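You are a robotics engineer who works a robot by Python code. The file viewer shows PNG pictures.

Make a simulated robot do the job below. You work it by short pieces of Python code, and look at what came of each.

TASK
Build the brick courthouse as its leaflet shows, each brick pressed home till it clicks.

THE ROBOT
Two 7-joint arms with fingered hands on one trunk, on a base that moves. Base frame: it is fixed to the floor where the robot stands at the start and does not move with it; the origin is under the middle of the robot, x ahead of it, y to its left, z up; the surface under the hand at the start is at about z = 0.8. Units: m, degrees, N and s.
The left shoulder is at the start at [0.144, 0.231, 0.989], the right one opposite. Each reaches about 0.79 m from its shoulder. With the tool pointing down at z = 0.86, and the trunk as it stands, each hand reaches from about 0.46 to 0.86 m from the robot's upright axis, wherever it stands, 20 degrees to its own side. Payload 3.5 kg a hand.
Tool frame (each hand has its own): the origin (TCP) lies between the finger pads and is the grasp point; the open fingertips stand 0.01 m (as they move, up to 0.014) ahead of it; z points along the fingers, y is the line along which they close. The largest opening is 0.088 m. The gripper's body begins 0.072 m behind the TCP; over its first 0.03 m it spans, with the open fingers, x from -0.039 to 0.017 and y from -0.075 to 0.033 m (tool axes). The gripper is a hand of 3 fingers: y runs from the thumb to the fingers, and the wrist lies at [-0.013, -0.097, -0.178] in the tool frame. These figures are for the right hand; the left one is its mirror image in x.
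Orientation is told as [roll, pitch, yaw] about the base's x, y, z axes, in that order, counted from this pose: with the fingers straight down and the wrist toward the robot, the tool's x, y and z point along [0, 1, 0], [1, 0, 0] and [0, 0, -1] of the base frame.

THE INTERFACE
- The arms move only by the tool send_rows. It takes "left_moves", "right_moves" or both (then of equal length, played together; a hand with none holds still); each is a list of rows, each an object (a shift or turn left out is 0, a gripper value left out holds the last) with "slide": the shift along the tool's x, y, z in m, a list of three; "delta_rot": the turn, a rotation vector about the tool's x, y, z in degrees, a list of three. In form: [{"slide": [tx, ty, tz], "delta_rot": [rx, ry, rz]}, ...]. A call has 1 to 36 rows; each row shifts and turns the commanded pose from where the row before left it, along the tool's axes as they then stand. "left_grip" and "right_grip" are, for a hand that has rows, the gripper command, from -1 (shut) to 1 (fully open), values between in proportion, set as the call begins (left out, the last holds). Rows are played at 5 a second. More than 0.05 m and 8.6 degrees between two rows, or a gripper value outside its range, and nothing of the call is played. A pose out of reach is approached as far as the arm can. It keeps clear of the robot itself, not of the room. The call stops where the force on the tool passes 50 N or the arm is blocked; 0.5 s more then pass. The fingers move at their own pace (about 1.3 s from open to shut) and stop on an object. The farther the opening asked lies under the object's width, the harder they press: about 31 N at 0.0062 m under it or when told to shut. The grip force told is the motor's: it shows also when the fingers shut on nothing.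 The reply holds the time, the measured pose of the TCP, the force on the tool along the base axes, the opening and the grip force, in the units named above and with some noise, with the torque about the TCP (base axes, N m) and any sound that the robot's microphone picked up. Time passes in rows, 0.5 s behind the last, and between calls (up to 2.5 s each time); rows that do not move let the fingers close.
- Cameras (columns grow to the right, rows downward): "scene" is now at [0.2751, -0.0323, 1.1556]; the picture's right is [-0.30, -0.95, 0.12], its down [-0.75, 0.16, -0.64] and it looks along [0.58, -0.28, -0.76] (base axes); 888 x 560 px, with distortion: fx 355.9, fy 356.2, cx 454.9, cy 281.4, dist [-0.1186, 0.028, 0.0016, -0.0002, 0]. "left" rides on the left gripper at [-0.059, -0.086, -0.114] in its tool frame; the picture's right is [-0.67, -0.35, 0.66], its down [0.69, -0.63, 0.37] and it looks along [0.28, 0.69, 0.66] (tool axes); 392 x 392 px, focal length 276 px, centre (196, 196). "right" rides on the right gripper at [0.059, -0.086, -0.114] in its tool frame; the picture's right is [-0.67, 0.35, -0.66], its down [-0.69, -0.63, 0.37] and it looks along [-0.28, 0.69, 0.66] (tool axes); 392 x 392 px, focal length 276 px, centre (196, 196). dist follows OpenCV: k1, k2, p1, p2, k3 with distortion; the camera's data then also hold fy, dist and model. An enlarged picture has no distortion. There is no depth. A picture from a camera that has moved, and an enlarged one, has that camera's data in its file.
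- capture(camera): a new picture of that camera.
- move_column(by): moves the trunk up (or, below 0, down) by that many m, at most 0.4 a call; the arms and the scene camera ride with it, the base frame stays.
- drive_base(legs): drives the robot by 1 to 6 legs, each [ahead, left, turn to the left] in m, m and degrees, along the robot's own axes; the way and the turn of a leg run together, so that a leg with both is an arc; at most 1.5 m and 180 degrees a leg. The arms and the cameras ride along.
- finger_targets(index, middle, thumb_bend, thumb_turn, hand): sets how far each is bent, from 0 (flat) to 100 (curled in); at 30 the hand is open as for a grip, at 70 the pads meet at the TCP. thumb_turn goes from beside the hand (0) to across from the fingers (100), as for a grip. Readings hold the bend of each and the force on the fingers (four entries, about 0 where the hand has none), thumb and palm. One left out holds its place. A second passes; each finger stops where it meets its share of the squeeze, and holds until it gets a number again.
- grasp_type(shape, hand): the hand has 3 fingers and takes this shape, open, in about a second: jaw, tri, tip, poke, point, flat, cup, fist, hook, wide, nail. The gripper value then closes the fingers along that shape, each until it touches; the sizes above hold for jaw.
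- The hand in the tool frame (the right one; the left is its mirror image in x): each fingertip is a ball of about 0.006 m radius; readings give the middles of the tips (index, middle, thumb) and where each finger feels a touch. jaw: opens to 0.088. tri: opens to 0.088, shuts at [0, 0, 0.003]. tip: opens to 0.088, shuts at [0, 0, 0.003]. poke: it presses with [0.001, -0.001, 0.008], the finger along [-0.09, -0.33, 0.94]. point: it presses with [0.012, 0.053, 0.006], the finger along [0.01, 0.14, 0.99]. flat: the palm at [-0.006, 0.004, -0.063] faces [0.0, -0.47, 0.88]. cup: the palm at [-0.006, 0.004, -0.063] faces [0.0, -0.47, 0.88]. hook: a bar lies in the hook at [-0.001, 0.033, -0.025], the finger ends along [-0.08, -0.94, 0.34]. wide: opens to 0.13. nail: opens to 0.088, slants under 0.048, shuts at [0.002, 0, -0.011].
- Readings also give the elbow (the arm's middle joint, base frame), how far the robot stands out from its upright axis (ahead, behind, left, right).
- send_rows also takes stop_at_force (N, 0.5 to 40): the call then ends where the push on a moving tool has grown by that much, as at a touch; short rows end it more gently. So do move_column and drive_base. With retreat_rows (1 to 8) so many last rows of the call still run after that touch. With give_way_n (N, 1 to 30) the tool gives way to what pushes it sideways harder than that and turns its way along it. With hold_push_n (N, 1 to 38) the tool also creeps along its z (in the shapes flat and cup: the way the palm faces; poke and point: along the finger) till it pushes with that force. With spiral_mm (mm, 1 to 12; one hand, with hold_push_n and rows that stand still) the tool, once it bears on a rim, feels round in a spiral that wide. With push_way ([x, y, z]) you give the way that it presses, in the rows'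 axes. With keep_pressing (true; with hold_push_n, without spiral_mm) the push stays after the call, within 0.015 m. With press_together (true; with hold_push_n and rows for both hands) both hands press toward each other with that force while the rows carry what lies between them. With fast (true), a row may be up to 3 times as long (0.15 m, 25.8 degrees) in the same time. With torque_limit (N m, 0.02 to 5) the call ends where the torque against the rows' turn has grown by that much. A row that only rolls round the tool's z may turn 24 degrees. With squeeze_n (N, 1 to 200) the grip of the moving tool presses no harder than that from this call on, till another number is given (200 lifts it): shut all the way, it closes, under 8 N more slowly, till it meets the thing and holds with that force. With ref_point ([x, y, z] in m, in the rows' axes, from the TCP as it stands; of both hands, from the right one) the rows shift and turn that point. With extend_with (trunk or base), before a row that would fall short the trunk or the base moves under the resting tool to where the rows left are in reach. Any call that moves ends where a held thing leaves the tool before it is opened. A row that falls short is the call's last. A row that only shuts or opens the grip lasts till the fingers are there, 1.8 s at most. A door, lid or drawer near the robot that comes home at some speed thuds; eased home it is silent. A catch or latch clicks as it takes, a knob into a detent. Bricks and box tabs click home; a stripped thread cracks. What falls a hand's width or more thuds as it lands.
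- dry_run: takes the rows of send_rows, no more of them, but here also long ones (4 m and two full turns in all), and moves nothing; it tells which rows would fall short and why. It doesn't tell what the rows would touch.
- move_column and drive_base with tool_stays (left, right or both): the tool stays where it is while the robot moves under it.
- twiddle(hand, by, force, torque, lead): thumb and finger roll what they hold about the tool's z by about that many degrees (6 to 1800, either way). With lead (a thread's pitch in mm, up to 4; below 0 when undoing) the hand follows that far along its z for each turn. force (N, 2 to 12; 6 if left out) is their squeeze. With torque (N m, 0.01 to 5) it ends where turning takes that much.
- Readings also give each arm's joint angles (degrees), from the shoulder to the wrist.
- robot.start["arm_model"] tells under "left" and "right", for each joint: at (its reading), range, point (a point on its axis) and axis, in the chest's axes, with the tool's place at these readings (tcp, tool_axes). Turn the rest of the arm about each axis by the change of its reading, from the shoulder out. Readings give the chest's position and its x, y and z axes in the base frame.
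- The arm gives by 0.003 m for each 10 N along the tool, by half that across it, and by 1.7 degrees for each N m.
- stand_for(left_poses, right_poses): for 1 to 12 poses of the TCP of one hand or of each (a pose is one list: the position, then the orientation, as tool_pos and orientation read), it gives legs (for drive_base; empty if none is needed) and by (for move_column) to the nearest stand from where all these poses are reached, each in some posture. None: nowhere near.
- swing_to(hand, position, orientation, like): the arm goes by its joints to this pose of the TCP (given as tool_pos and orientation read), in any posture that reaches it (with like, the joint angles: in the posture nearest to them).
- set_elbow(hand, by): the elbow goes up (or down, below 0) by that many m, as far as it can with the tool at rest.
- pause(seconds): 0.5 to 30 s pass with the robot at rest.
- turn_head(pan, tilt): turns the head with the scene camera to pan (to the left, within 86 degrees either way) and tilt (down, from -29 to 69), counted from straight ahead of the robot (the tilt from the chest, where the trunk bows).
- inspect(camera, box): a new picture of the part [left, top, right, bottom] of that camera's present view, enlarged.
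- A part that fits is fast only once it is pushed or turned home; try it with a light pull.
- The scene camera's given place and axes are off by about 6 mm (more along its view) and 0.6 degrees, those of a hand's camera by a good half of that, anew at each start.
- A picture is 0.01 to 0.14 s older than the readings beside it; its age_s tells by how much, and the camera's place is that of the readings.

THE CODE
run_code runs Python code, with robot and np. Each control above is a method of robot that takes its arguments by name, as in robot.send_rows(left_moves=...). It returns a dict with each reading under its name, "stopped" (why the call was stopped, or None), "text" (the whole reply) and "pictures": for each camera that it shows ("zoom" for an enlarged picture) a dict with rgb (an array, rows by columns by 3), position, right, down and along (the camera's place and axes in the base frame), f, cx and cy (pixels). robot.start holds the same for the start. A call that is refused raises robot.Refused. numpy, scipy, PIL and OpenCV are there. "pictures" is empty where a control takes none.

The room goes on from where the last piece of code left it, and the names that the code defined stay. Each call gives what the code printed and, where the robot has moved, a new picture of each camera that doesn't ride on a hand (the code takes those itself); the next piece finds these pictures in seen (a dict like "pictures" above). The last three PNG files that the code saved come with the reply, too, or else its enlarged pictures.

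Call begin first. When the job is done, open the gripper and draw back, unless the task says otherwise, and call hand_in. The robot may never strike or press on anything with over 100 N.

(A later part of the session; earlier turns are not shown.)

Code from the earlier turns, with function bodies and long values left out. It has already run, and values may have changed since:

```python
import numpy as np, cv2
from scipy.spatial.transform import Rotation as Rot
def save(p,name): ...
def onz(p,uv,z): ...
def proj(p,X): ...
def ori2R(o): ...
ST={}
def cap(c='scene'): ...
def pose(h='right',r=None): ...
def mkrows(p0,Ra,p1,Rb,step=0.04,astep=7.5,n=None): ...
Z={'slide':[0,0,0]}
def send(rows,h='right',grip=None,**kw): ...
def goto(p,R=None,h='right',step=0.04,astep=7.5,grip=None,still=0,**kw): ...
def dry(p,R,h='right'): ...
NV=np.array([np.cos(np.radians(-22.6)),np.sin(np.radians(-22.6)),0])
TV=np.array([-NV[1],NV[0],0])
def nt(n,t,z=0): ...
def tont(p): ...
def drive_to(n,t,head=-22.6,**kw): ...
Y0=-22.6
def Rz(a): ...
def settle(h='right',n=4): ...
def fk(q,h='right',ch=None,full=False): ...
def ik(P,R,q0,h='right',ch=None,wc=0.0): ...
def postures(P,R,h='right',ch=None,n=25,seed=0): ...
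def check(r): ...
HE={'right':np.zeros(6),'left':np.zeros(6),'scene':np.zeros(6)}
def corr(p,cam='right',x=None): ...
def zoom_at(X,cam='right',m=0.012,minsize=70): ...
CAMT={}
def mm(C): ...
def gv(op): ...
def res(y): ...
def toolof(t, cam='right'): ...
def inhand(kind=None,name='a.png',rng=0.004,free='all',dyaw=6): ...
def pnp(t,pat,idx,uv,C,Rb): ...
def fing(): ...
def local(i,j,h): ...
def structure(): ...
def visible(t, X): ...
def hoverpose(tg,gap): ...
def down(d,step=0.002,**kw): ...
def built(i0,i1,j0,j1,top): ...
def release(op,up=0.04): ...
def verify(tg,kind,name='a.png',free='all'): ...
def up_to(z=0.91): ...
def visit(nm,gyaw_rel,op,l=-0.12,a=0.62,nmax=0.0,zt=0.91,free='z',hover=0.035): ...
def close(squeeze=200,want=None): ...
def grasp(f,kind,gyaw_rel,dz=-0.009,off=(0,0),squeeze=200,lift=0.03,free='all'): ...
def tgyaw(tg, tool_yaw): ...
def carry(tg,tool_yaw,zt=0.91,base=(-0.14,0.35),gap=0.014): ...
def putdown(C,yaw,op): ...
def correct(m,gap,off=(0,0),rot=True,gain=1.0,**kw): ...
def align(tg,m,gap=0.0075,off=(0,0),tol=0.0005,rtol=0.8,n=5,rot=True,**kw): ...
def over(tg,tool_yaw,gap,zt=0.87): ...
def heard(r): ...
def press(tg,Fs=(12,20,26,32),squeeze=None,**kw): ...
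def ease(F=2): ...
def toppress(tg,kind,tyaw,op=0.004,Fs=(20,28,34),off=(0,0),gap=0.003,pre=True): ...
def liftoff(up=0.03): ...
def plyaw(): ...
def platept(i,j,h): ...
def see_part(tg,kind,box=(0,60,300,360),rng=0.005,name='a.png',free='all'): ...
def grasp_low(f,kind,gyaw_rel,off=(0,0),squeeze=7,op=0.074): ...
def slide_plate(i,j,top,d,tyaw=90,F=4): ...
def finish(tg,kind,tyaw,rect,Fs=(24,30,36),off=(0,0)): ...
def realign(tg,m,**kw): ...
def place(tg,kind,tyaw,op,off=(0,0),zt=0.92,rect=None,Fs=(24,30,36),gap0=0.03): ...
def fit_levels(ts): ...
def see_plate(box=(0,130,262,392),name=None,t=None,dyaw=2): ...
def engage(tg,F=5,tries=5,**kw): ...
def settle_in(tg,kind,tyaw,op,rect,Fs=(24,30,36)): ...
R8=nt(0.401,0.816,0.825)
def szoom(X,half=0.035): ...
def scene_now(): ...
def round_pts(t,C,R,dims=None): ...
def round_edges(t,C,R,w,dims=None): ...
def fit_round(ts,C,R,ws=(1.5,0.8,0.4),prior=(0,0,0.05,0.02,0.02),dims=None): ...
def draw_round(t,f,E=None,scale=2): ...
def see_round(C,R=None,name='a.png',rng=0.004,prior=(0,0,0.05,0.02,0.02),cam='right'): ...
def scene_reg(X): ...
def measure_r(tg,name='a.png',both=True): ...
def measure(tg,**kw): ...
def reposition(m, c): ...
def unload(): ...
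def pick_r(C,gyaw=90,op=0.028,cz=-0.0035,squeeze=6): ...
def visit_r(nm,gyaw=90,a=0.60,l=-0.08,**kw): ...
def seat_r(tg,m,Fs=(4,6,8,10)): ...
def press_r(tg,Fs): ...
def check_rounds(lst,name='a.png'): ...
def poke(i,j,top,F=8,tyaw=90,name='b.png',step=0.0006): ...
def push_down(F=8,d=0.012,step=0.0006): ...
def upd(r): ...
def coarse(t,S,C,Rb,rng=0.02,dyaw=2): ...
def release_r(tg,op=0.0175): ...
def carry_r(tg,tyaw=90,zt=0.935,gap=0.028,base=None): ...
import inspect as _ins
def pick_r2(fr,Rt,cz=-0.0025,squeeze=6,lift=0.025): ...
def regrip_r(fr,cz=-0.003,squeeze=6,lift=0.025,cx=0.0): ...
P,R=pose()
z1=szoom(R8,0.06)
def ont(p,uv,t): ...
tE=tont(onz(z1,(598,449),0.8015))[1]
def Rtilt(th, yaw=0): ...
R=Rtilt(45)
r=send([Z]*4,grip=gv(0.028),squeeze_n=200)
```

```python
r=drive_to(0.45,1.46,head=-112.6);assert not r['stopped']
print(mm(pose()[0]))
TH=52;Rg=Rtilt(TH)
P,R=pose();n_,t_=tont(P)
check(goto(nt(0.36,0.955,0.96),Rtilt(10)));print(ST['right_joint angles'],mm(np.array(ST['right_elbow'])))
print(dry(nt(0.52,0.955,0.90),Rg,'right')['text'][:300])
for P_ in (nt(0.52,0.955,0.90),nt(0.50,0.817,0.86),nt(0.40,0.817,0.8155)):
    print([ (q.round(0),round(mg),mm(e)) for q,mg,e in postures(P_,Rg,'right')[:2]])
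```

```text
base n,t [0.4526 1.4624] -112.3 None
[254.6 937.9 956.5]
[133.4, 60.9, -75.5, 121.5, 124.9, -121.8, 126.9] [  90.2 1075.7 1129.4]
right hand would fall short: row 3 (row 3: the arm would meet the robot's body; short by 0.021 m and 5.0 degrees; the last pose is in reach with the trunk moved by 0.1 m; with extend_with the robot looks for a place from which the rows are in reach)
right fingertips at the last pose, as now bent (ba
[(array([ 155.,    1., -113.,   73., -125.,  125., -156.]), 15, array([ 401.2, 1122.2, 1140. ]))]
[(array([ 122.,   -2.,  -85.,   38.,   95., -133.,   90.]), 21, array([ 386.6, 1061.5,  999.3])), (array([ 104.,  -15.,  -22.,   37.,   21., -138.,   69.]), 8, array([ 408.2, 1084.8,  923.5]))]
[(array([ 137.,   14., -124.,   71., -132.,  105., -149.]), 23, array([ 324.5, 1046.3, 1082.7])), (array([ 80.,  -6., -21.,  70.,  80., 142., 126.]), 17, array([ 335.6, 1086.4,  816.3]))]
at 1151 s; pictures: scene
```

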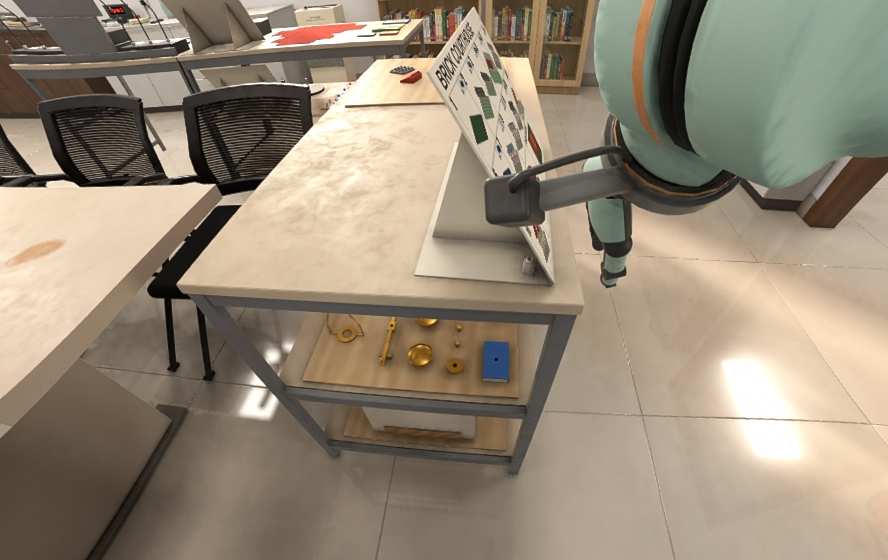

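```python
p=corr(scene_now(),'scene')
for uv in [(218,186),(100,315),(0,425)]: print('conf table',mm(onz(p,uv,0.75)))
q0=np.array(ST['right_joint angles'])
bn,bt=tont(ST['robot x, y, heading'])
for B in [(0.55,1.43),(0.62,1.43),(0.68,1.43),(0.62,1.48),(0.68,1.48),(0.68,1.38)]:
    out=[];q=np.array([123,11,-95,65,107,-130,108.])
    for n_,t_,z_ in ((0.40,0.817,0.8155),(0.48,0.817,0.85),(0.60,0.817,0.815),(0.48,0.94,0.88)):
        P_=nt(n_-(B[0]-bn),t_-(B[1]-bt),z_)
        ps=[x for x in postures(P_,Rg,'right',n=12) if x[0][5]<0 and x[0][4]>0]
        out.append((ps[0][0].round(0).astype(int).tolist(),round(ps[0][1])) if ps else None)
    print(B,out)
```

```text
conf table [1099.9  524.5  750. ]
conf table [1087.   912.7  750. ]
conf table [1071.7 1092.2  750. ]
(0.55, 1.43) [None, None, ([92, -17, -25, 49, 21, -147, 76], 6), None]
(0.62, 1.43) [None, None, ([78, -14, -20, 72, 5, -145, 58], 9), None]
(0.68, 1.43) [None, None, None, None]
(0.62, 1.48) [None, None, ([88, -9, -21, 56, 11, -136, 60], 14), None]
(0.68, 1.48) [None, None, ([78, -5, -16, 71, 4, -134, 48], 18), None]
(0.68, 1.38) [None, None, None, None]
at 1151 s; pictures: none, as the robot has not moved
```

```python
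am=robot.start['arm_model']
for h in ('left','right'):
    a=am[h];js=a['joints'] if 'joints' in a else a
    try: print(h,[j['range'] for j in js])
    except Exception as e: print(h,str(a)[:600])
o=ik(nt(0.40,0.817,0.8155),Rg,np.array([123,11,-95,65,107,-130,108.]),'right');print(o)
```

```text
left {'at': [130.93, 60.43, -62.94, 112.47, 129.2, -124.01, 123.72], 'range': [[-66.0, 170.0], [-23.0, 147.0], [-147.0, 147.0], [2.0, 144.0], [-164.0, 164.0], [-164.0, 164.0], [-172.0, 172.0]], 'point': [[0.0358, 0.1738, 0.0], [0.0508, 0.2315, 0.0315], [0.1003, 0.2779, 0.0911], [0.2204, 0.362, 0.2453], [0.2312, 0.2776, 0.2895], [0.2193, 0.0887, 0.3338], [0.2665, 0.0886, 0.3055]], 'axis': [[0.0009, -0.9556, -0.2948], [-0.6581, -0.2225, 0.7193], [-0.5479, -0.5138, -0.6602], [0.821, -0.1788, -0.5422], [0.061, 0.9717, -0.228], [-0.7997, 0.4805, -0.3601], [-0.8571, 0.0006, 0.5152]], 'slides': [False, Fa
right {'at': [71.43, 140.23, -25.33, 118.38, 146.15, -76.19, 44.52], 'range': [[-66.0, 170.0], [-23.0, 147.0], [-147.0, 147.0], [2.0, 144.0], [-164.0, 164.0], [-164.0, 164.0], [-172.0, 172.0]], 'point': [[0.0357, -0.1722, 0.0002], [0.0545, -0.2356, 0.0133], [0.0077, -0.3032, 0.0506], [-0.0836, -0.4612, 0.16], [-0.0154, -0.448, 0.2261], [0.1394, -0.3793, 0.3216], [0.1865, -0.3793, 0.2933]], 'axis': [[-0.0015, -0.9551, 0.2963], [-0.3149, -0.2808, -0.9067], [-0.5187, -0.7491, 0.4121], [-0.5837, 0.6625, 0.4695], [0.7961, 0.3534, 0.4912], [0.7411, -0.6182, 0.2619], [0.857, -0.0001, -0.5153]], 'slides': [
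(array([ 121.1209,   20.2946,  -98.1565,   71.6536,  103.2216, -130.9539,  104.9579]), np.float64(1.5060844488905167e-07), np.float64(33.04608143912941))
at 1151 s; pictures: none, as the robot has not moved
```

```python
for h,qq,Bs in (('right',[123,11,-95,65,107,-130,108.],[(0.55,1.46),(0.62,1.46),(0.68,1.46),(0.62,1.52),(0.68,1.52),(0.75,1.5)]),('left',[113,62,-97,109,50,-30,131.],[(0.3,1.46),(0.38,1.46),(0.45,1.46),(0.45,1.52)])):
  for B in Bs:
    out=[];q=np.array(qq)
    for n_,t_,z_ in ((0.40,0.817,0.8155),(0.48,0.817,0.85),(0.60,0.817,0.815),(0.48,0.94,0.88)):
        P_=nt(n_-(B[0]-bn),t_-(B[1]-bt),z_)
        q_,er,mg=ik(P_,Rg,q,h,wc=0.01)
        out.append((q_.round(0).astype(int).tolist(),round(er,4),round(mg)))
    print(h,B)
    for o in out: print('    ',o)
```

```text
right (0.55, 1.46)
     ([119, 38, -100, 90, 98, -129, 106], np.float64(0.0), 35)
     ([124, 25, -97, 77, 107, -133, 106], np.float64(0.0), 31)
     ([121, -5, -94, 36, 97, -126, 90], np.float64(0.0), 18)
     ([142, 29, -105, 105, 133, -138, 132], np.float64(0.0), 26)
right (0.62, 1.46)
     ([116, 50, -99, 99, 91, -125, 102], np.float64(0.0), 39)
     ([123, 38, -98, 90, 103, -131, 105], np.float64(0.0), 33)
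     ([122, 14, -98, 64, 104, -131, 103], np.float64(0.0), 33)
     ([141, 41, -107, 117, 127, -137, 132], np.float64(0.0), 27)
right (0.68, 1.46)
     ([113, 60, -97, 103, 84, -120, 95], np.float64(0.0), 41)
     ([120, 49, -97, 98, 97, -129, 102], np.float64(0.0), 35)
     ([121, 26, -99, 78, 103, -131, 107], np.float64(0.0), 33)
     ([138, 53, -109, 125, 121, -138, 129], np.float64(0.0), 19)
right (0.62, 1.52)
     ([113, 45, -95, 82, 82, -116, 86], np.float64(0.0), 48)
     ([118, 33, -93, 72, 90, -122, 88], np.float64(0.0), 42)
     ([117, 5, -93, 37, 86, -116, 79], np.float64(0.0), 28)
     ([133, 42, -103, 105, 118, -137, 119], np.float64(0.0), 27)
right (0.68, 1.52)
     ([111, 54, -94, 86, 76, -110, 81], np.float64(0.0), 53)
     ([116, 43, -93, 80, 86, -120, 86], np.float64(0.0), 44)
     ([116, 20, -94, 58, 89, -120, 87], np.float64(0.0), 43)
     ([130, 53, -102, 113, 112, -136, 116], np.float64(0.0), 28)
right (0.75, 1.5)
     ([108, 66, -94, 95, 71, -105, 78], np.float64(0.0), 49)
     ([114, 56, -93, 93, 83, -118, 85], np.float64(0.0), 46)
     ([116, 35, -96, 79, 91, -123, 95], np.float64(0.0), 41)
     ([128, 67, -102, 124, 105, -135, 112], np.float64(0.0), 20)
left (0.3, 1.46)
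     ([112, 72, -104, 104, 49, -7, 119], np.float64(0.0), 40)
     ([139, 75, -140, 101, 51, 17, 114], np.float64(0.0), 7)
     ([130, 83, -142, 88, 26, 36, 119], np.float64(0.0), 5)
     ([131, 103, -119, 131, 90, -12, 77], np.float64(0.0), 13)
left (0.38, 1.46)
     ([107, 62, -93, 103, 45, -21, 130], np.float64(0.0), 41)
     ([123, 73, -112, 105, 60, -5, 113], np.float64(0.0), 35)
     ([130, 79, -136, 97, 42, 21, 114], np.float64(0.0), 11)
     ([114, 91, -95, 135, 51, -26, 131], np.float64(0.0), 9)
left (0.45, 1.46)
     ([107, 51, -90, 98, 45, -29, 137], np.float64(0.0), 35)
     ([114, 65, -98, 104, 53, -19, 126], np.float64(0.0), 40)
     ([120, 76, -118, 102, 51, 5, 112], np.float64(0.0), 29)
     ([111, 77, -87, 134, 47, -41, 146], np.float64(0.0), 10)
left (0.45, 1.52)
     ([114, 44, -101, 81, 57, -14, 123], np.float64(0.0), 46)
     ([128, 54, -120, 87, 69, 1, 112], np.float64(0.0), 27)
     ([128, 62, -134, 85, 52, 20, 115], np.float64(0.0), 13)
     ([115, 72, -92, 120, 52, -30, 136], np.float64(0.0), 24)
at 1151 s; pictures: none, as the robot has not moved
```

```python
r=drive_to(0.655,1.505,head=-112.6);assert not r['stopped']
print(mm(pose()[0]))
upd(robot.turn_head(pan=-22,tilt=22))
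d=dry(nt(0.50,0.93,0.89),Rg,'right')['text'];print(d[:200])
if 'every row' in d:
    check(goto(nt(0.50,0.93,0.89),Rg));settle();print(ST['right_joint angles'],mm(np.array(ST['right_elbow'])))
save(cap('right'),'b.png')
```

```text
base n,t [0.6486 1.5018] -111.9 None
[ 562.8 1000.4  961.6]
every row is in reach
right fingertips at the last pose, as now bent (base frame): [[0.809, 0.649, 0.889], [0.845, 0.659, 0.92], [0.826, 0.686, 0.889]]
[133.4, 44.9, -100.7, 108.4, 121.4, -142.5, 122.5] [ 367.8 1084.5 1109.4]
at 1157 s; pictures: scene, b.png
```

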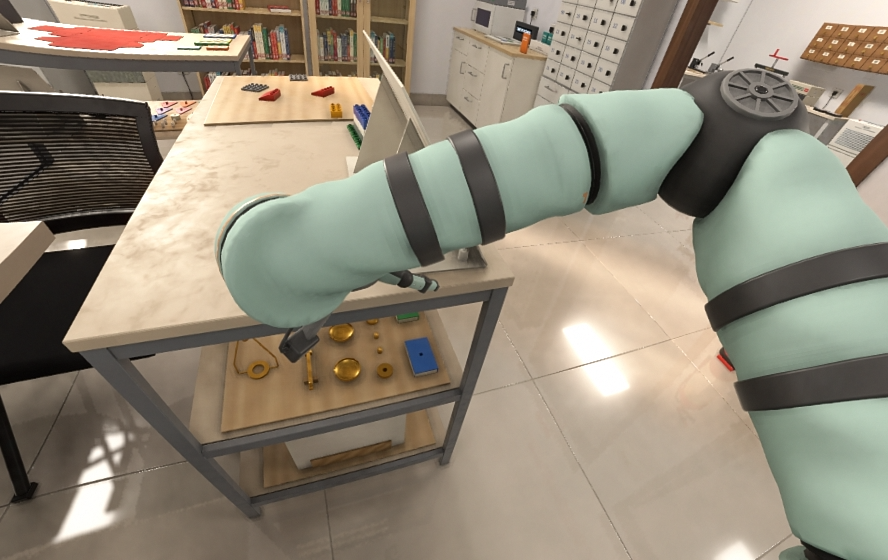

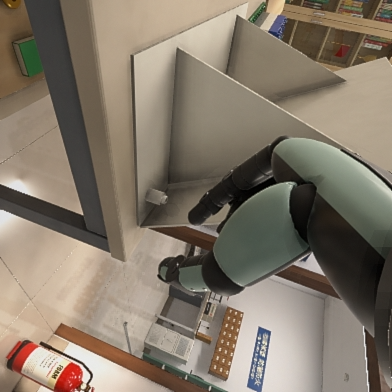

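```python
R8=nt(0.398,0.817,0.8247)
check(goto(nt(0.50,0.86,0.87),Rg,step=0.02));settle();ta=zoom_at(np.array([R8,R8-[0,0,0.023]]),'right',m=0.03);save(ta,'b.png');print(proj(ta,R8))
check(goto(nt(0.47,0.82,0.845),Rg,step=0.01,stop_at_force=4));settle();print(ST['right_joint angles'],mm(np.array(ST['right_elbow'])))
tb=zoom_at(np.array([R8,R8-[0,0,0.023]]),'right',m=0.03);save(tb,'a.png');print(proj(tb,R8));save(cap('right'),'c.png')
```

```text
[238.7173 211.1661]
[115.1, 43.0, -89.1, 85.2, 90.5, -128.8, 93.0] [ 355.2 1061.9 1019.4]
[255.641  219.4093]
at 1163 s; pictures: scene, b.png, a.png, c.png
```

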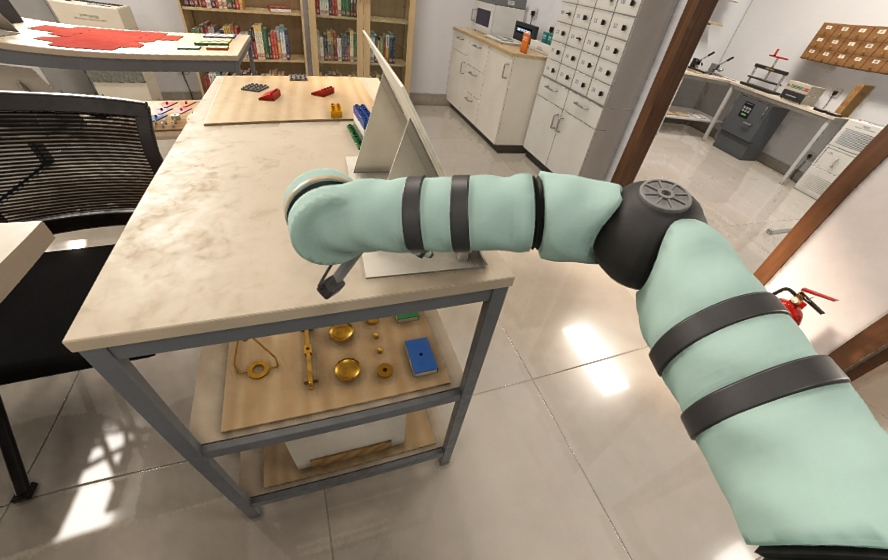

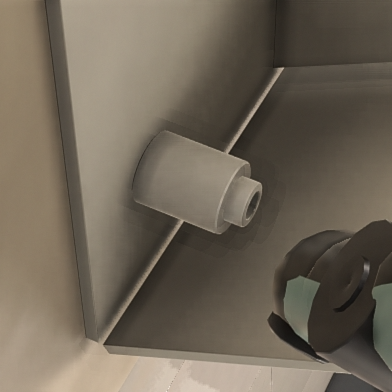

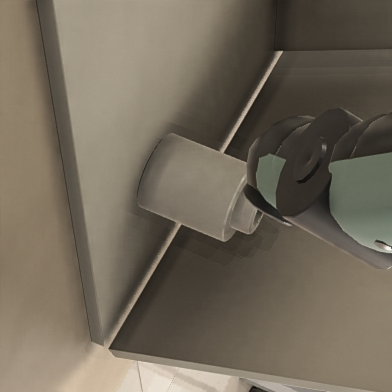

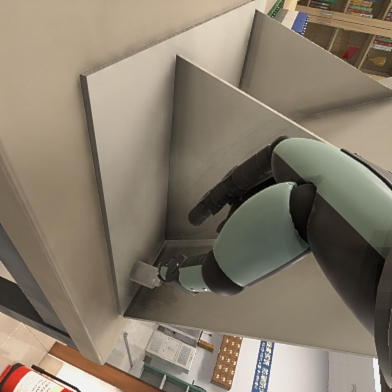

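```python
from scipy.optimize import least_squares
# hand-picked points: middle of the body's top edge silhouettes and the bottom ones
def tri2(pa,ua,pb,ub):
    def ray(p,u):
        d=p['along']+(u[0]-p['cx'])/p['f']*p['right']+(u[1]-p['cy'])/p['f']*p['down'];return p['position'],d/np.linalg.norm(d)
    o1,d1=ray(pa,ua);o2,d2=ray(pb,ub);s=np.linalg.lstsq(np.c_[d1,-d2],o2-o1,rcond=None)[0];return (o1+s[0]*d1+o2+s[1]*d2)/2,np.linalg.norm(o1+s[0]*d1-o2-s[1]*d2)
X,e=tri2(ta,((165+134)/2,(130+200)/2),tb,((172+141)/2,(133+207)/2));print('bottom',mm(X),e)
X2,e=tri2(ta,(100,342),tb,(104,347));print('foot corner',mm(X2),e)
X3,e=tri2(ta,(276,68),tb,(274,51));print('gusset corner',mm(X3),e)
for C0 in (X+[0,0,0.0232],):
    fr=fit_round([ta,tb],C0,np.eye(3),ws=(2.0,1.2,0.6,0.4),prior=(0,0,0.05,1,1))
    print(mm(fr['C']),fr['tilt'],fr['err'],fr['n'],fr['inl'])
save(draw_round(ta,fr,fr['E'][0]),'a.png');save(draw_round(tb,fr,fr['E'][1]),'b.png')
```

```text
bottom [396.6 814.4 801.9] 0.001554953989537835
foot corner [367.2 839.7 802.9] 0.002209212090727994
gusset corner [353.9 748.2 797.7] 0.002286267877615732
[400.1 816.  827.2] [ 0.1612 -0.452 ] 0.12210841099005337 [79, 40] 59
at 1163 s; pictures: a.png, b.png
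```

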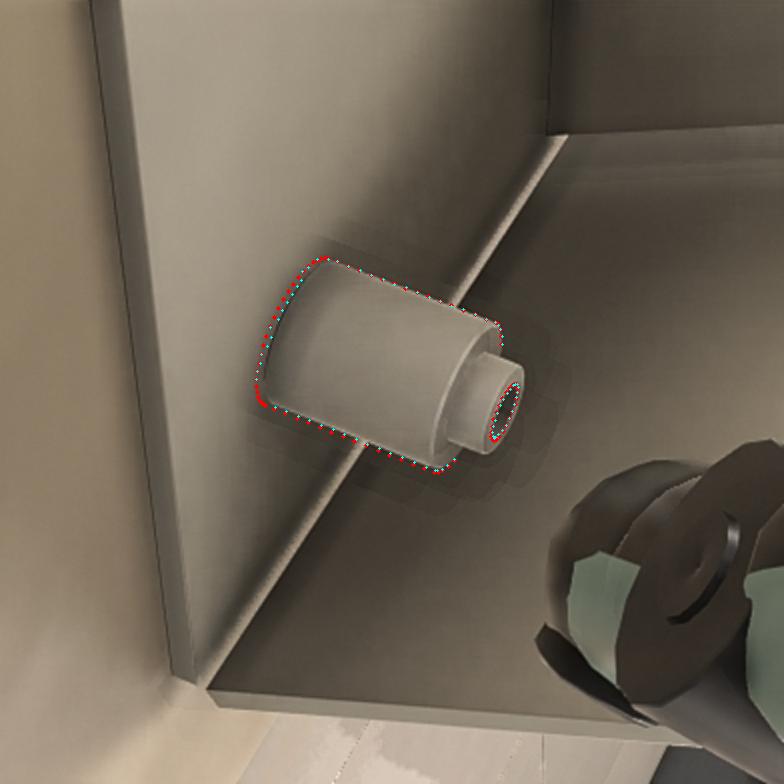

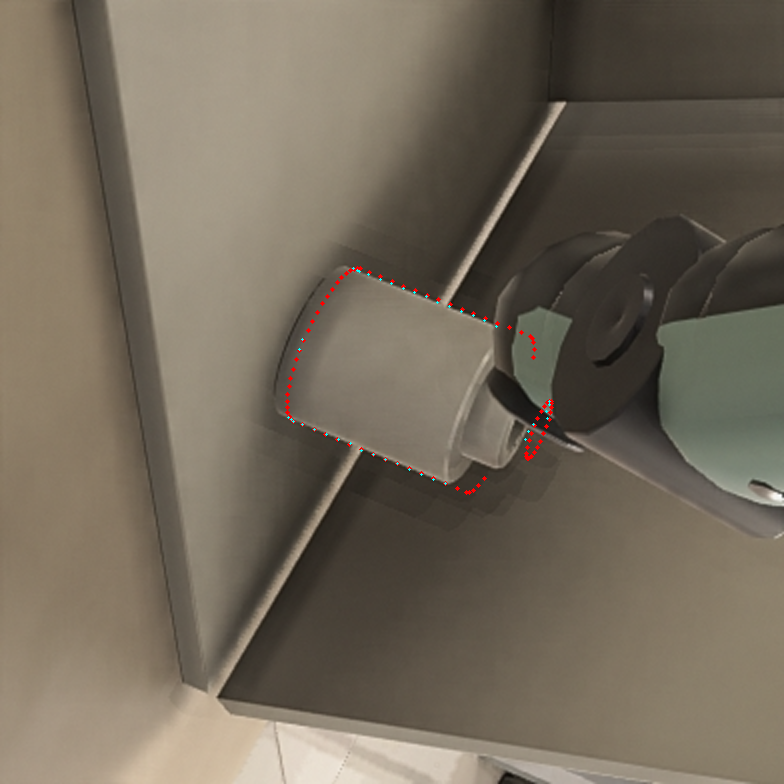

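```python
def see_side(C,name='a.png',m=0.022,ws=(2.5,1.5,0.8,0.4),R=None,prior=(0,0,0.05,1,1)):
    R=np.eye(3) if R is None else R
    t=zoom_at(np.array([C,C-R[:,2]*0.023]),'right',m=m);best=None
    for dz in (0,-0.002,0.002):
        fr=fit_round([t],C+[0,0,dz],R,ws=ws,prior=prior)
        if best is None or fr['inl']>best['inl']: best=fr
    fr=best;fr['t']=t;P,Rt=toolof(t,'right');fr['P']=P;fr['Rt']=Rt
    d=fr['C']-P
    print('round',mm(fr['C']),'tilt',fr['tilt'].round(1),round(fr['err'],3),fr['n'],fr['inl'],'rel TCP n,t,z',np.round([d@NV*1e3,d@TV*1e3,d[2]*1e3],1),'tool',(Rt.T@d*1000).round(1))
    save(draw_round(t,fr,fr['E'][0]),name);return fr
check(goto(nt(0.432,0.8175,0.822),Rg,step=0.005,stop_at_force=3));settle();print(ST['right_joint angles'],mm(np.array(ST['right_elbow'])),ST['right_ft_force']);fing()
fr=see_side(nt(0.398,0.8155,0.825));save(cap('right'),'c.png')
```

```text
[111.3, 47.7, -89.5, 87.9, 84.8, -124.3, 90.8] [ 329.  1066.3 1006.8] [-0.2, 0.3, 0.2]
   tips [[-0.1, 20.2, 2.7], [-7.1, -3.5, -38.8], [0.2, -21.3, 2.4]] forces [0.0, 0.0, 0.0, 0.0, 0.0, 0.0] open 0.029 gf 0.1 []
round [391.3 810.4 823.9] tilt [ 0.1 -0.3] 0.023 [49] 41 rel TCP n,t,z [-41.5  -8.2   2.7] tool [-27.6   8.4  31. ]
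at 1166 s; pictures: scene, a.png, c.png
```

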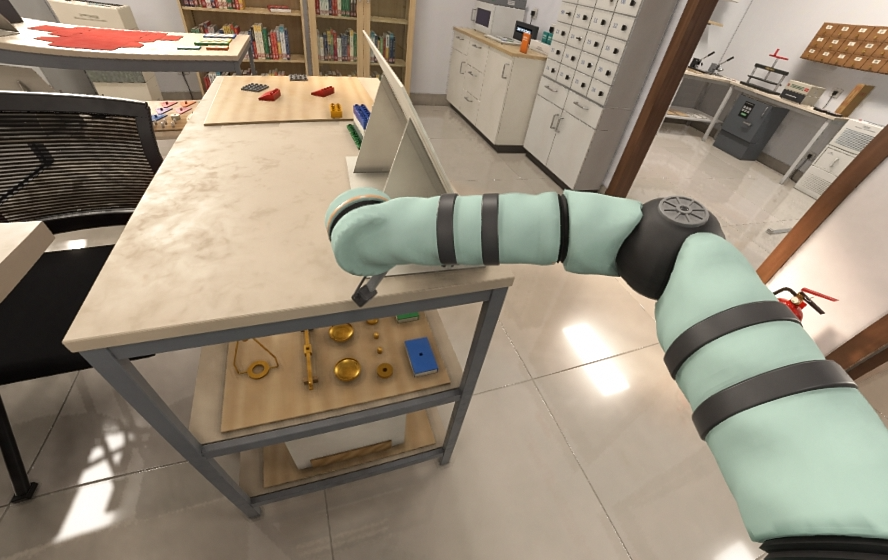

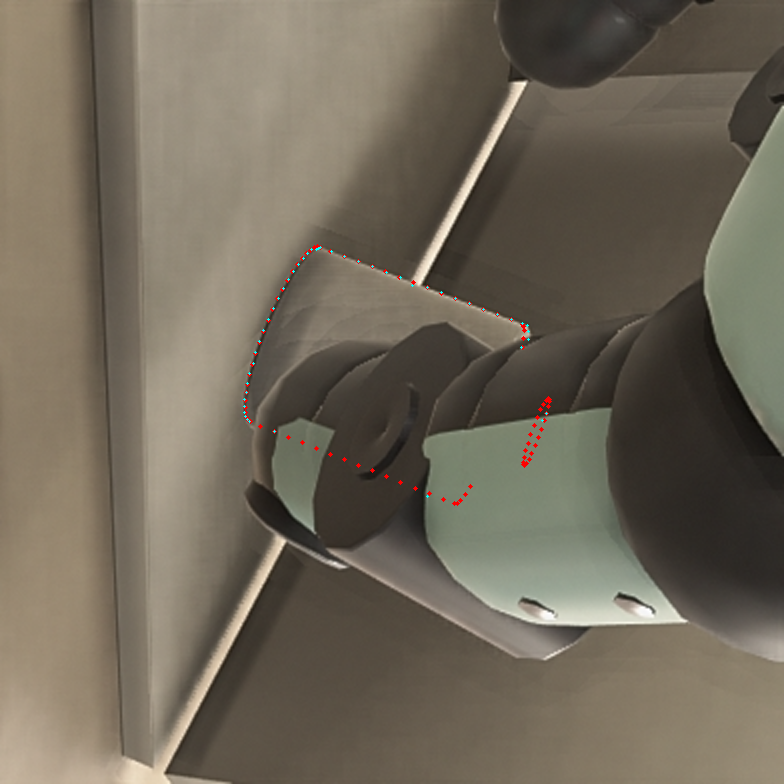

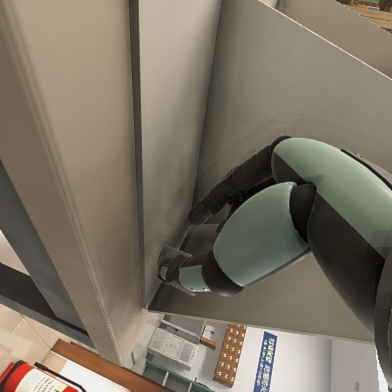

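```python
r=upd(robot.set_elbow(hand='right',by=0.06));print(r['stopped'],ST['right_joint angles'],mm(np.array(ST['right_elbow'])),mm(pose()[0]),r['right_ft_force']);settle()
zs=szoom(nt(0.41,0.816,0.82),0.045);save(zs,'b.png');print(mm(zs['position']),proj(zs,nt(0.398,0.8155,0.825)),proj(zs,pose()[0]))
```

```text
None [123.6, 45.1, -109.8, 87.1, 89.3, -109.2, 91.5] [ 354.1 1069.9 1063. ] [432.6 818.4 821.3] [-0.7, -0.2, -0.2]
[ 604.6 1226.3 1166.3] [512.4796 246.3158] [309.3443 295.3281]
at 1168 s; pictures: scene, b.png
```

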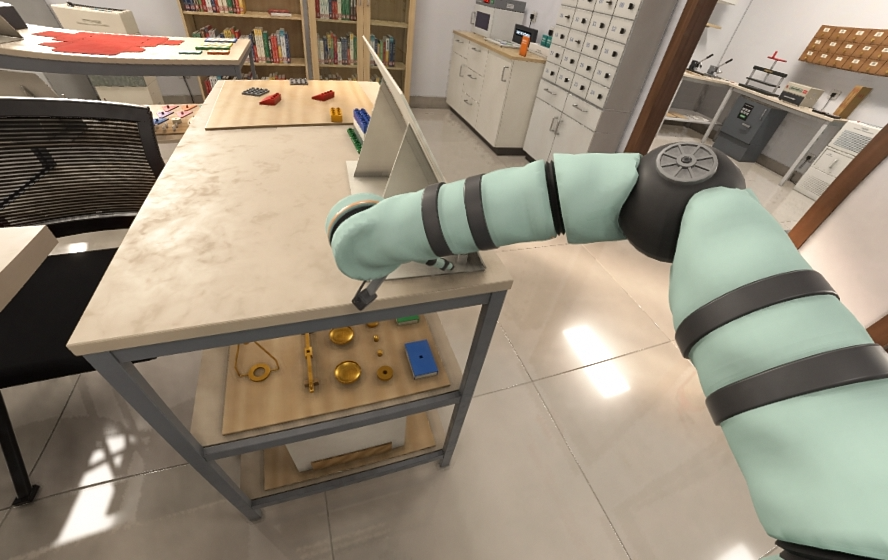

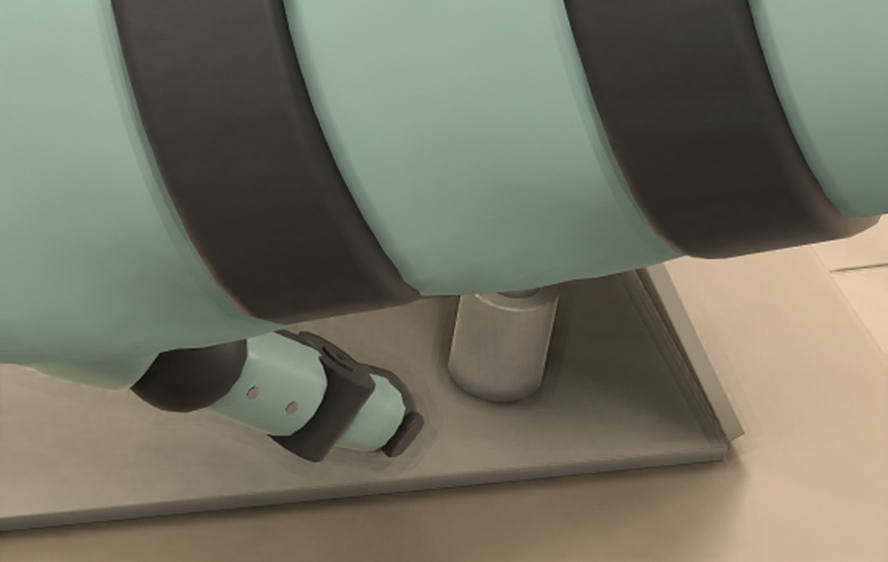

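```python
P,R=pose();th=P+R@np.array(ST['right_fingertips'][2]);print('thumb',mm(th),proj(zs,th))
print('round bottom',mm(onz(zs,(496,375),0.8015)),'foot corner',mm(onz(zs,(724,445),0.8015)),'thumb seen',mm(onz(zs,(385,412),th[2])))
fr=see_side(nt(0.397,0.8145,0.824))
t=fr['t'];Cb=fr['C']-[0,0,0.0232];u=proj(t,Cb);X,e=tri2(t,u,zs,(496,375));print(mm(X),e)
```

```text
thumb [431.1 839.2 819.7] [360.0125 387.9856]
round bottom [398.5 819.5 801.5] foot corner [367.1 842.8 801.5] thumb seen [429.1 845.3 819.7]
round [395.  812.8 825. ] tilt [ 0.2 -0.4] 0.021 [48] 40 rel TCP n,t,z [-37.8  -5.9   3.8] tool [-26.3   6.1  27.4]
[398.2 816.4 801.5] 0.004184494053207797
at 1168 s; pictures: a.png
```

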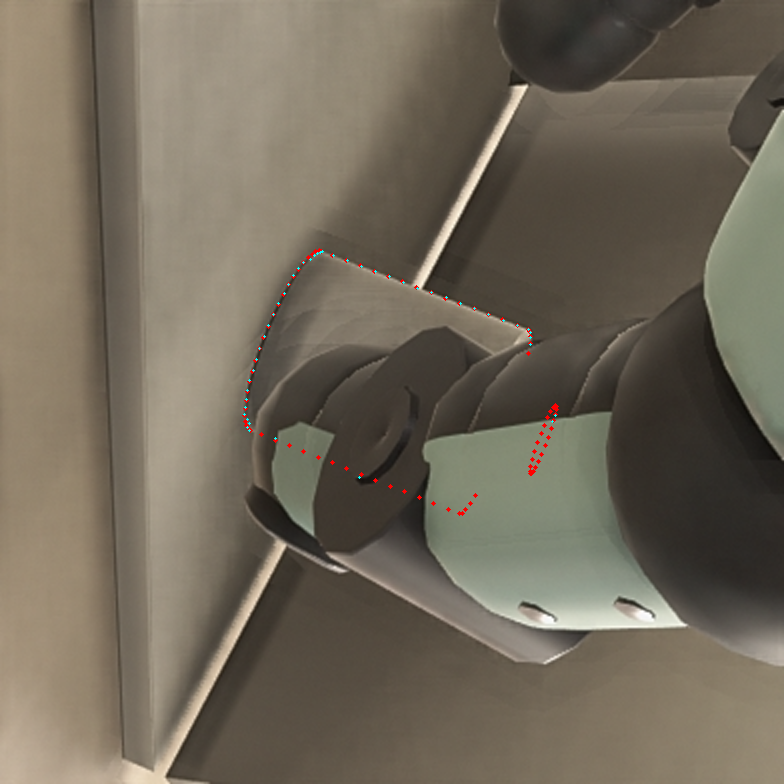

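```python
r=check(goto(nt(0.415,0.8165,0.818),Rg,step=0.003,stop_at_force=2.5));settle();print(mm(pose()[0]),ST['right_ft_force']);fing()
fr=see_side(nt(0.3975,0.8145,0.825));zs=szoom(nt(0.405,0.82,0.815),0.04);save(zs,'b.png')
```

```text
[414.1 815.1 818.1] [-0.1, -0.3, -0.5]
   tips [[-0.1, 20.2, 2.7], [-7.1, -3.5, -38.8], [0.2, -21.3, 2.4]] forces [0.0, 0.0, 0.0, 0.0, 0.0, 0.0] open 0.029 gf 0.1 []
round [395.3 813.3 826.1] tilt [ 0.2 -0.4] 0.035 [70] 53 rel TCP n,t,z [-19.9  -3.9   7.5] tool [-18.1   3.9  11.1]
at 1171 s; pictures: scene, a.png, b.png
```

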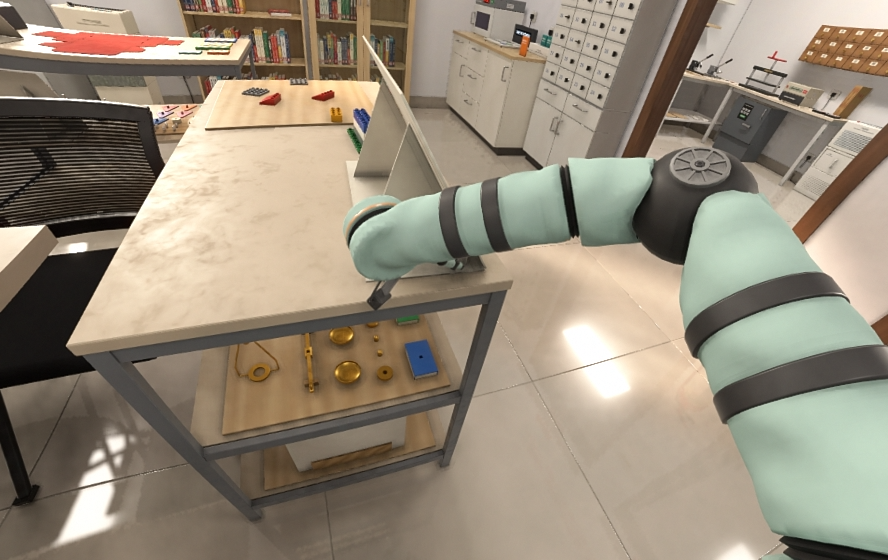

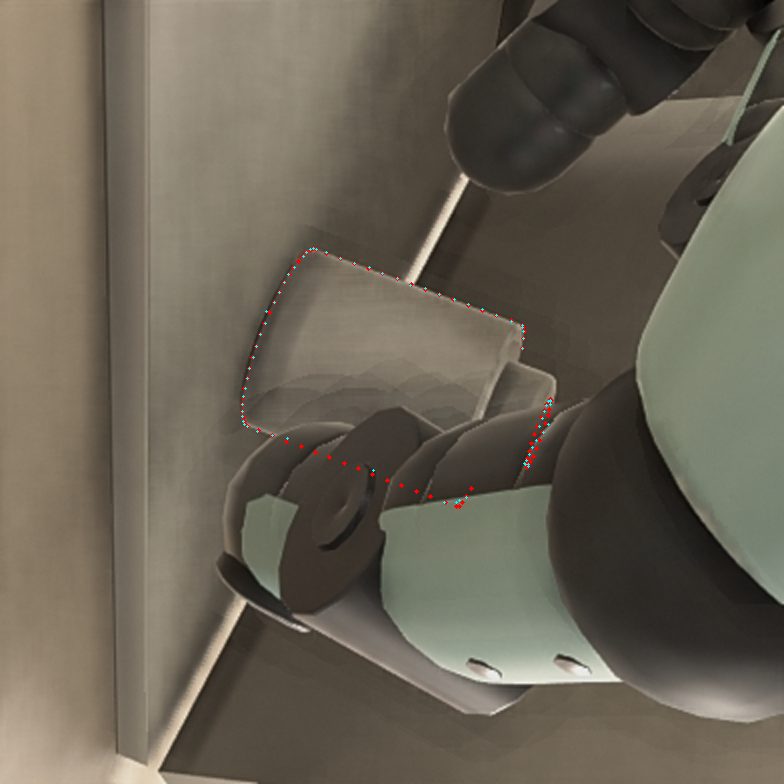

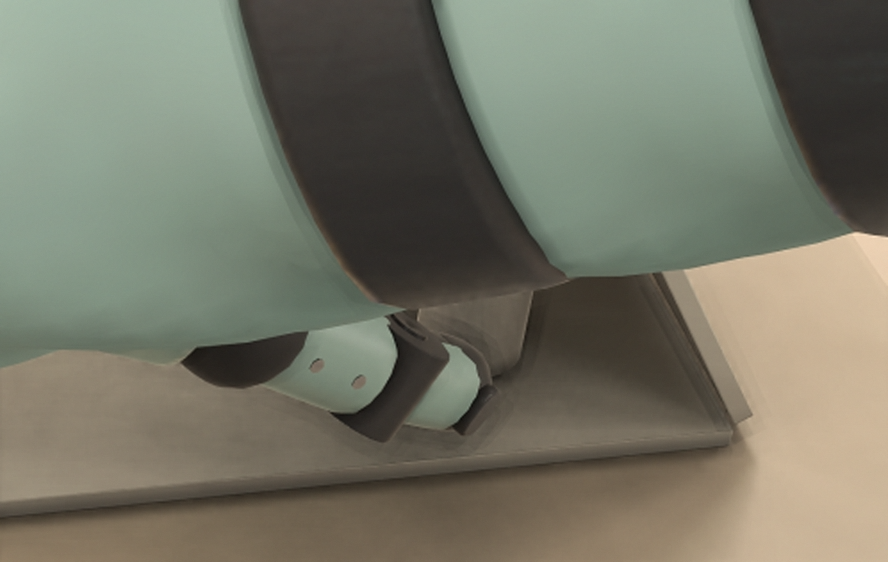

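```python
P,R=pose();r=check(send(mkrows(P,R,P-0.0155*NV-0.001*TV-[0,0,0.0015],R,0.002),stop_at_force=2.5));settle();print(mm(pose()[0]),ST['right_ft_force'])
r=send([Z]*4,grip=gv(0.022),squeeze_n=2);upd(robot.pause(seconds=0.5));fing()
fr=see_side(nt(0.396,0.8135,0.826));zs=szoom(nt(0.40,0.82,0.815),0.04);save(zs,'b.png')
```

```text
[399.2 815.3 815.6] [-0.9, -0.4, 0.8]
   tips [[-0.1, 17.2, 2.6], [-7.1, -3.5, -38.8], [0.0, -17.9, 1.9]] forces [0.0, 0.1, 0.0, 0.1, 0.1, 0.0] open 0.0215 gf 0.0 []
round [395.6 812.9 826.1] tilt [ 0.1 -0.5] 0.051 [76] 70 rel TCP n,t,z [-5.2 -3.2  9.9] tool [-11.    3.2  -1.9]
at 1176 s; pictures: scene, a.png, b.png
```

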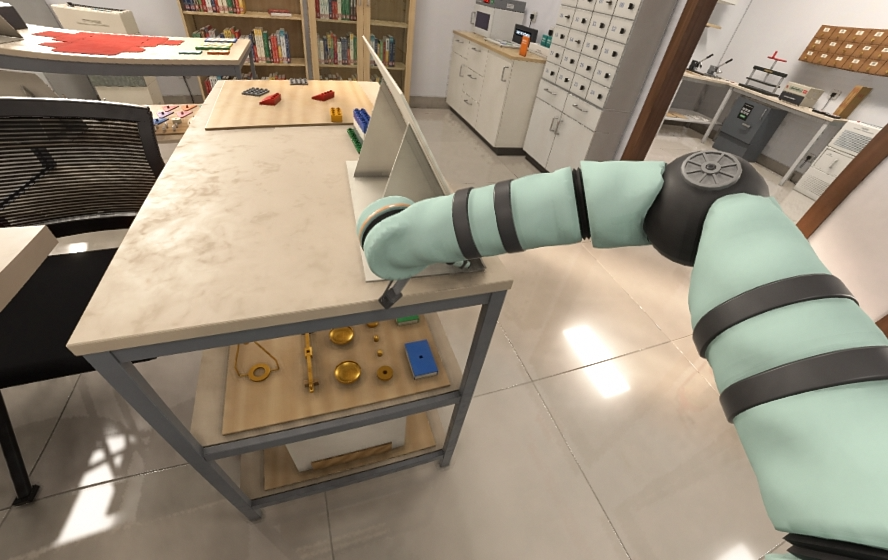

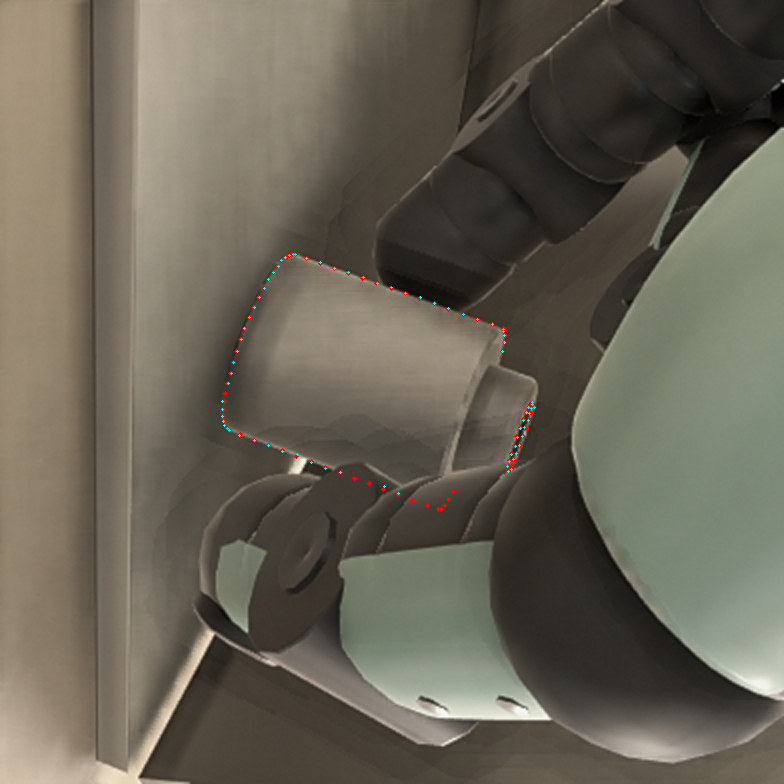

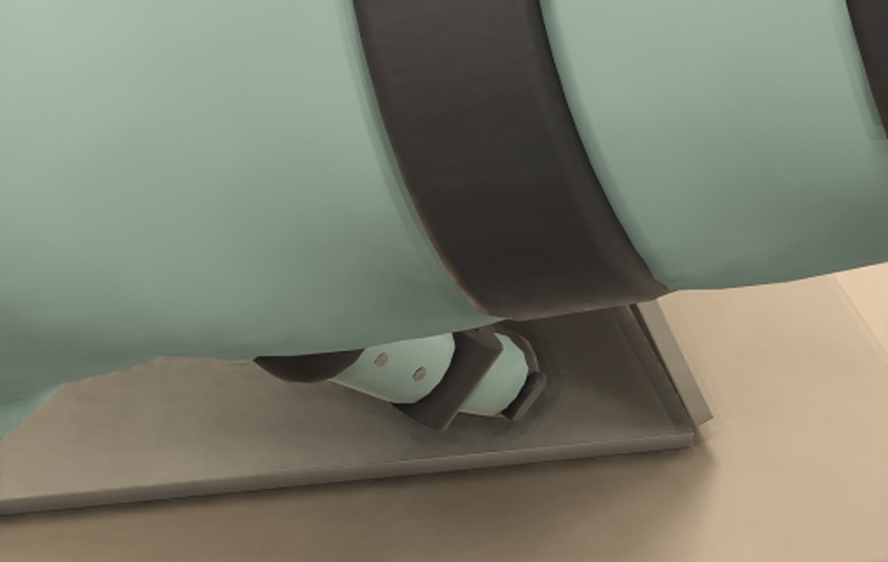

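```python
P,R=pose();r=check(send(mkrows(P,R,P-0.0017*NV-0.0015*TV,R,0.002),stop_at_force=2.5));settle();print(mm(pose()[0]),ST['right_ft_force'])
fr=see_side(fr['C'],name='b.png')
r=send([Z]*6,grip=-1,squeeze_n=4);upd(robot.pause(seconds=1));fing();print(ST['right_ft_force'])
fr=see_side(fr['C'],prior=(0,0,0.05,0.02,0.02))
```

```text
[400.4 812.9 815.3] [0.2, 0.4, 0.1]
round [394.4 812.8 825.8] tilt [ 0.1 -0.4] 0.057 [69] 56 rel TCP n,t,z [-3.6 -1.2  9.9] tool [-10.    1.2  -3.2]
   tips [[1.2, 9.5, 3.4], [-7.5, -3.3, -46.1], [0.1, -13.3, 3.1]] forces [4.5, 0.0, 0.0, 0.1, 4.5, 0.1] open 0.0082 gf 4.0 ['right_touch: [[0.0012, 0.0048, 0.0031], -, [0.0015, -0.0101, 0.0021]]']
[-0.3, 0.1, 0.0]
round [395.1 813.4 826. ] tilt [-1.1 -1.6] 0.049 [73] 57 rel TCP n,t,z [-2.8 -0.7 10. ] tool [-9.6  0.7 -3.9]
at 1179 s; pictures: scene, b.png, a.png
```

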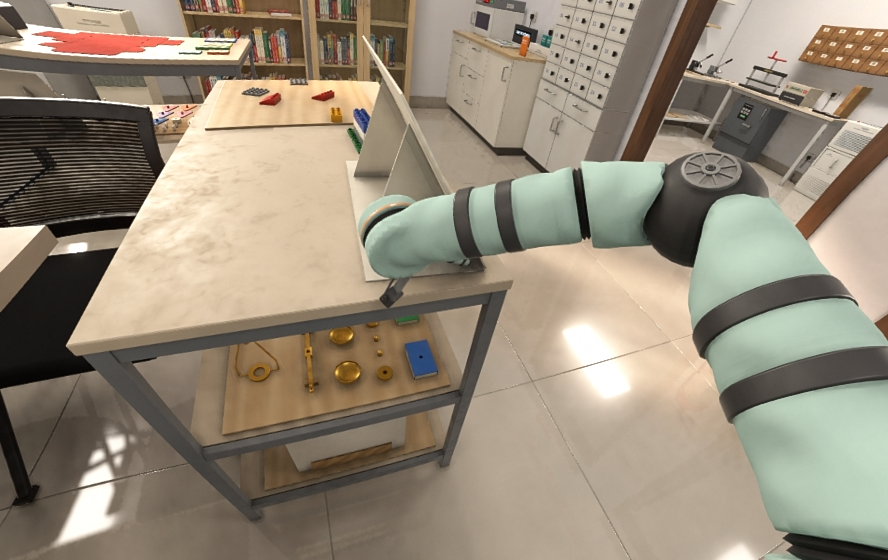

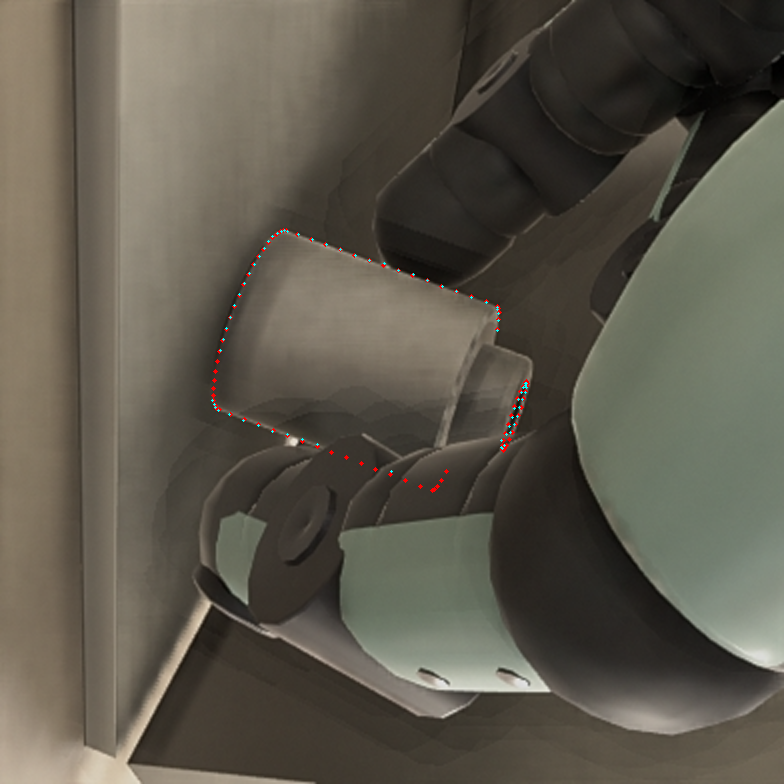

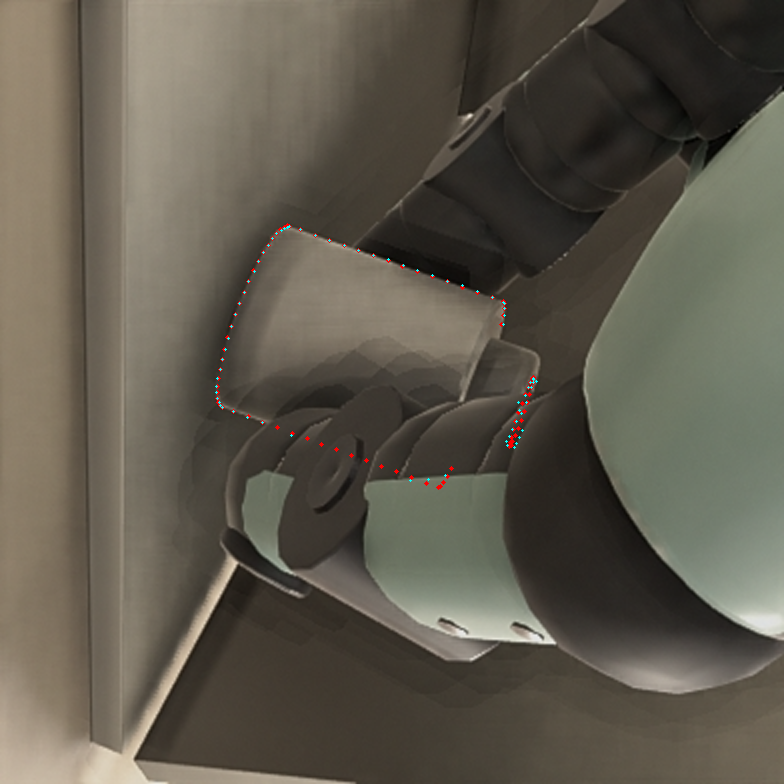

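```python
P,R=pose();c0=fr['C']-fr['P']
r=check(send(mkrows(P,R,P+[0,0,0.004]+0.003*NV,R,0.002)+mkrows(P,R,P+0.03*NV+[0,0,0.003],R,0.005),stop_at_force=3));settle();fing()
fr=see_side(pose()[0]+c0,prior=(0,0,0.05,0.02,0.02),name='b.png')
P,R=pose();r=check(goto(nt(0.63,0.812,P[2]+0.002),R,step=0.012));settle();fing();print(ST['right_joint angles'])
fr=see_side(pose()[0]+c0,prior=(0,0,0.05,0.02,0.02))
```

```text
tips [[1.2, 9.5, 3.4], [-7.5, -3.3, -46.1], [0.1, -13.3, 3.1]] forces [4.5, 0.1, 0.1, 0.1, 4.7, 0.0] open 0.0083 gf 3.9 ['right_touch: [[0.0007, 0.0047, 0.0032], -, [0.001, -0.0104, 0.0021]]']
round [428.6 814.7 831.8] tilt [-0.5 -1.5] 0.034 [69] 53 rel TCP n,t,z [-2.5 -0.6 10. ] tool [-9.5  0.6 -4.2]
   tips [[1.2, 9.5, 3.4], [-7.5, -3.3, -46.1], [-0.9, -14.5, 2.1]] forces [4.3, 0.1, 0.0, 0.0, 4.3, 0.1] open 0.0101 gf 3.8 ['right_touch: [[0.0009, 0.0057, 0.003], -, [-0.0001, -0.0091, 0.0006]]']
[123.2, 8.8, -103.1, 46.4, 98.5, -116.2, 85.1]
round [625.1 808.3 833.6] tilt [ 2.  -3.9] 0.039 [62] 54 rel TCP n,t,z [-4.5 -3.9  9.5] tool [-10.2   3.9  -2.3]
at 1187 s; pictures: scene, b.png, a.png
```

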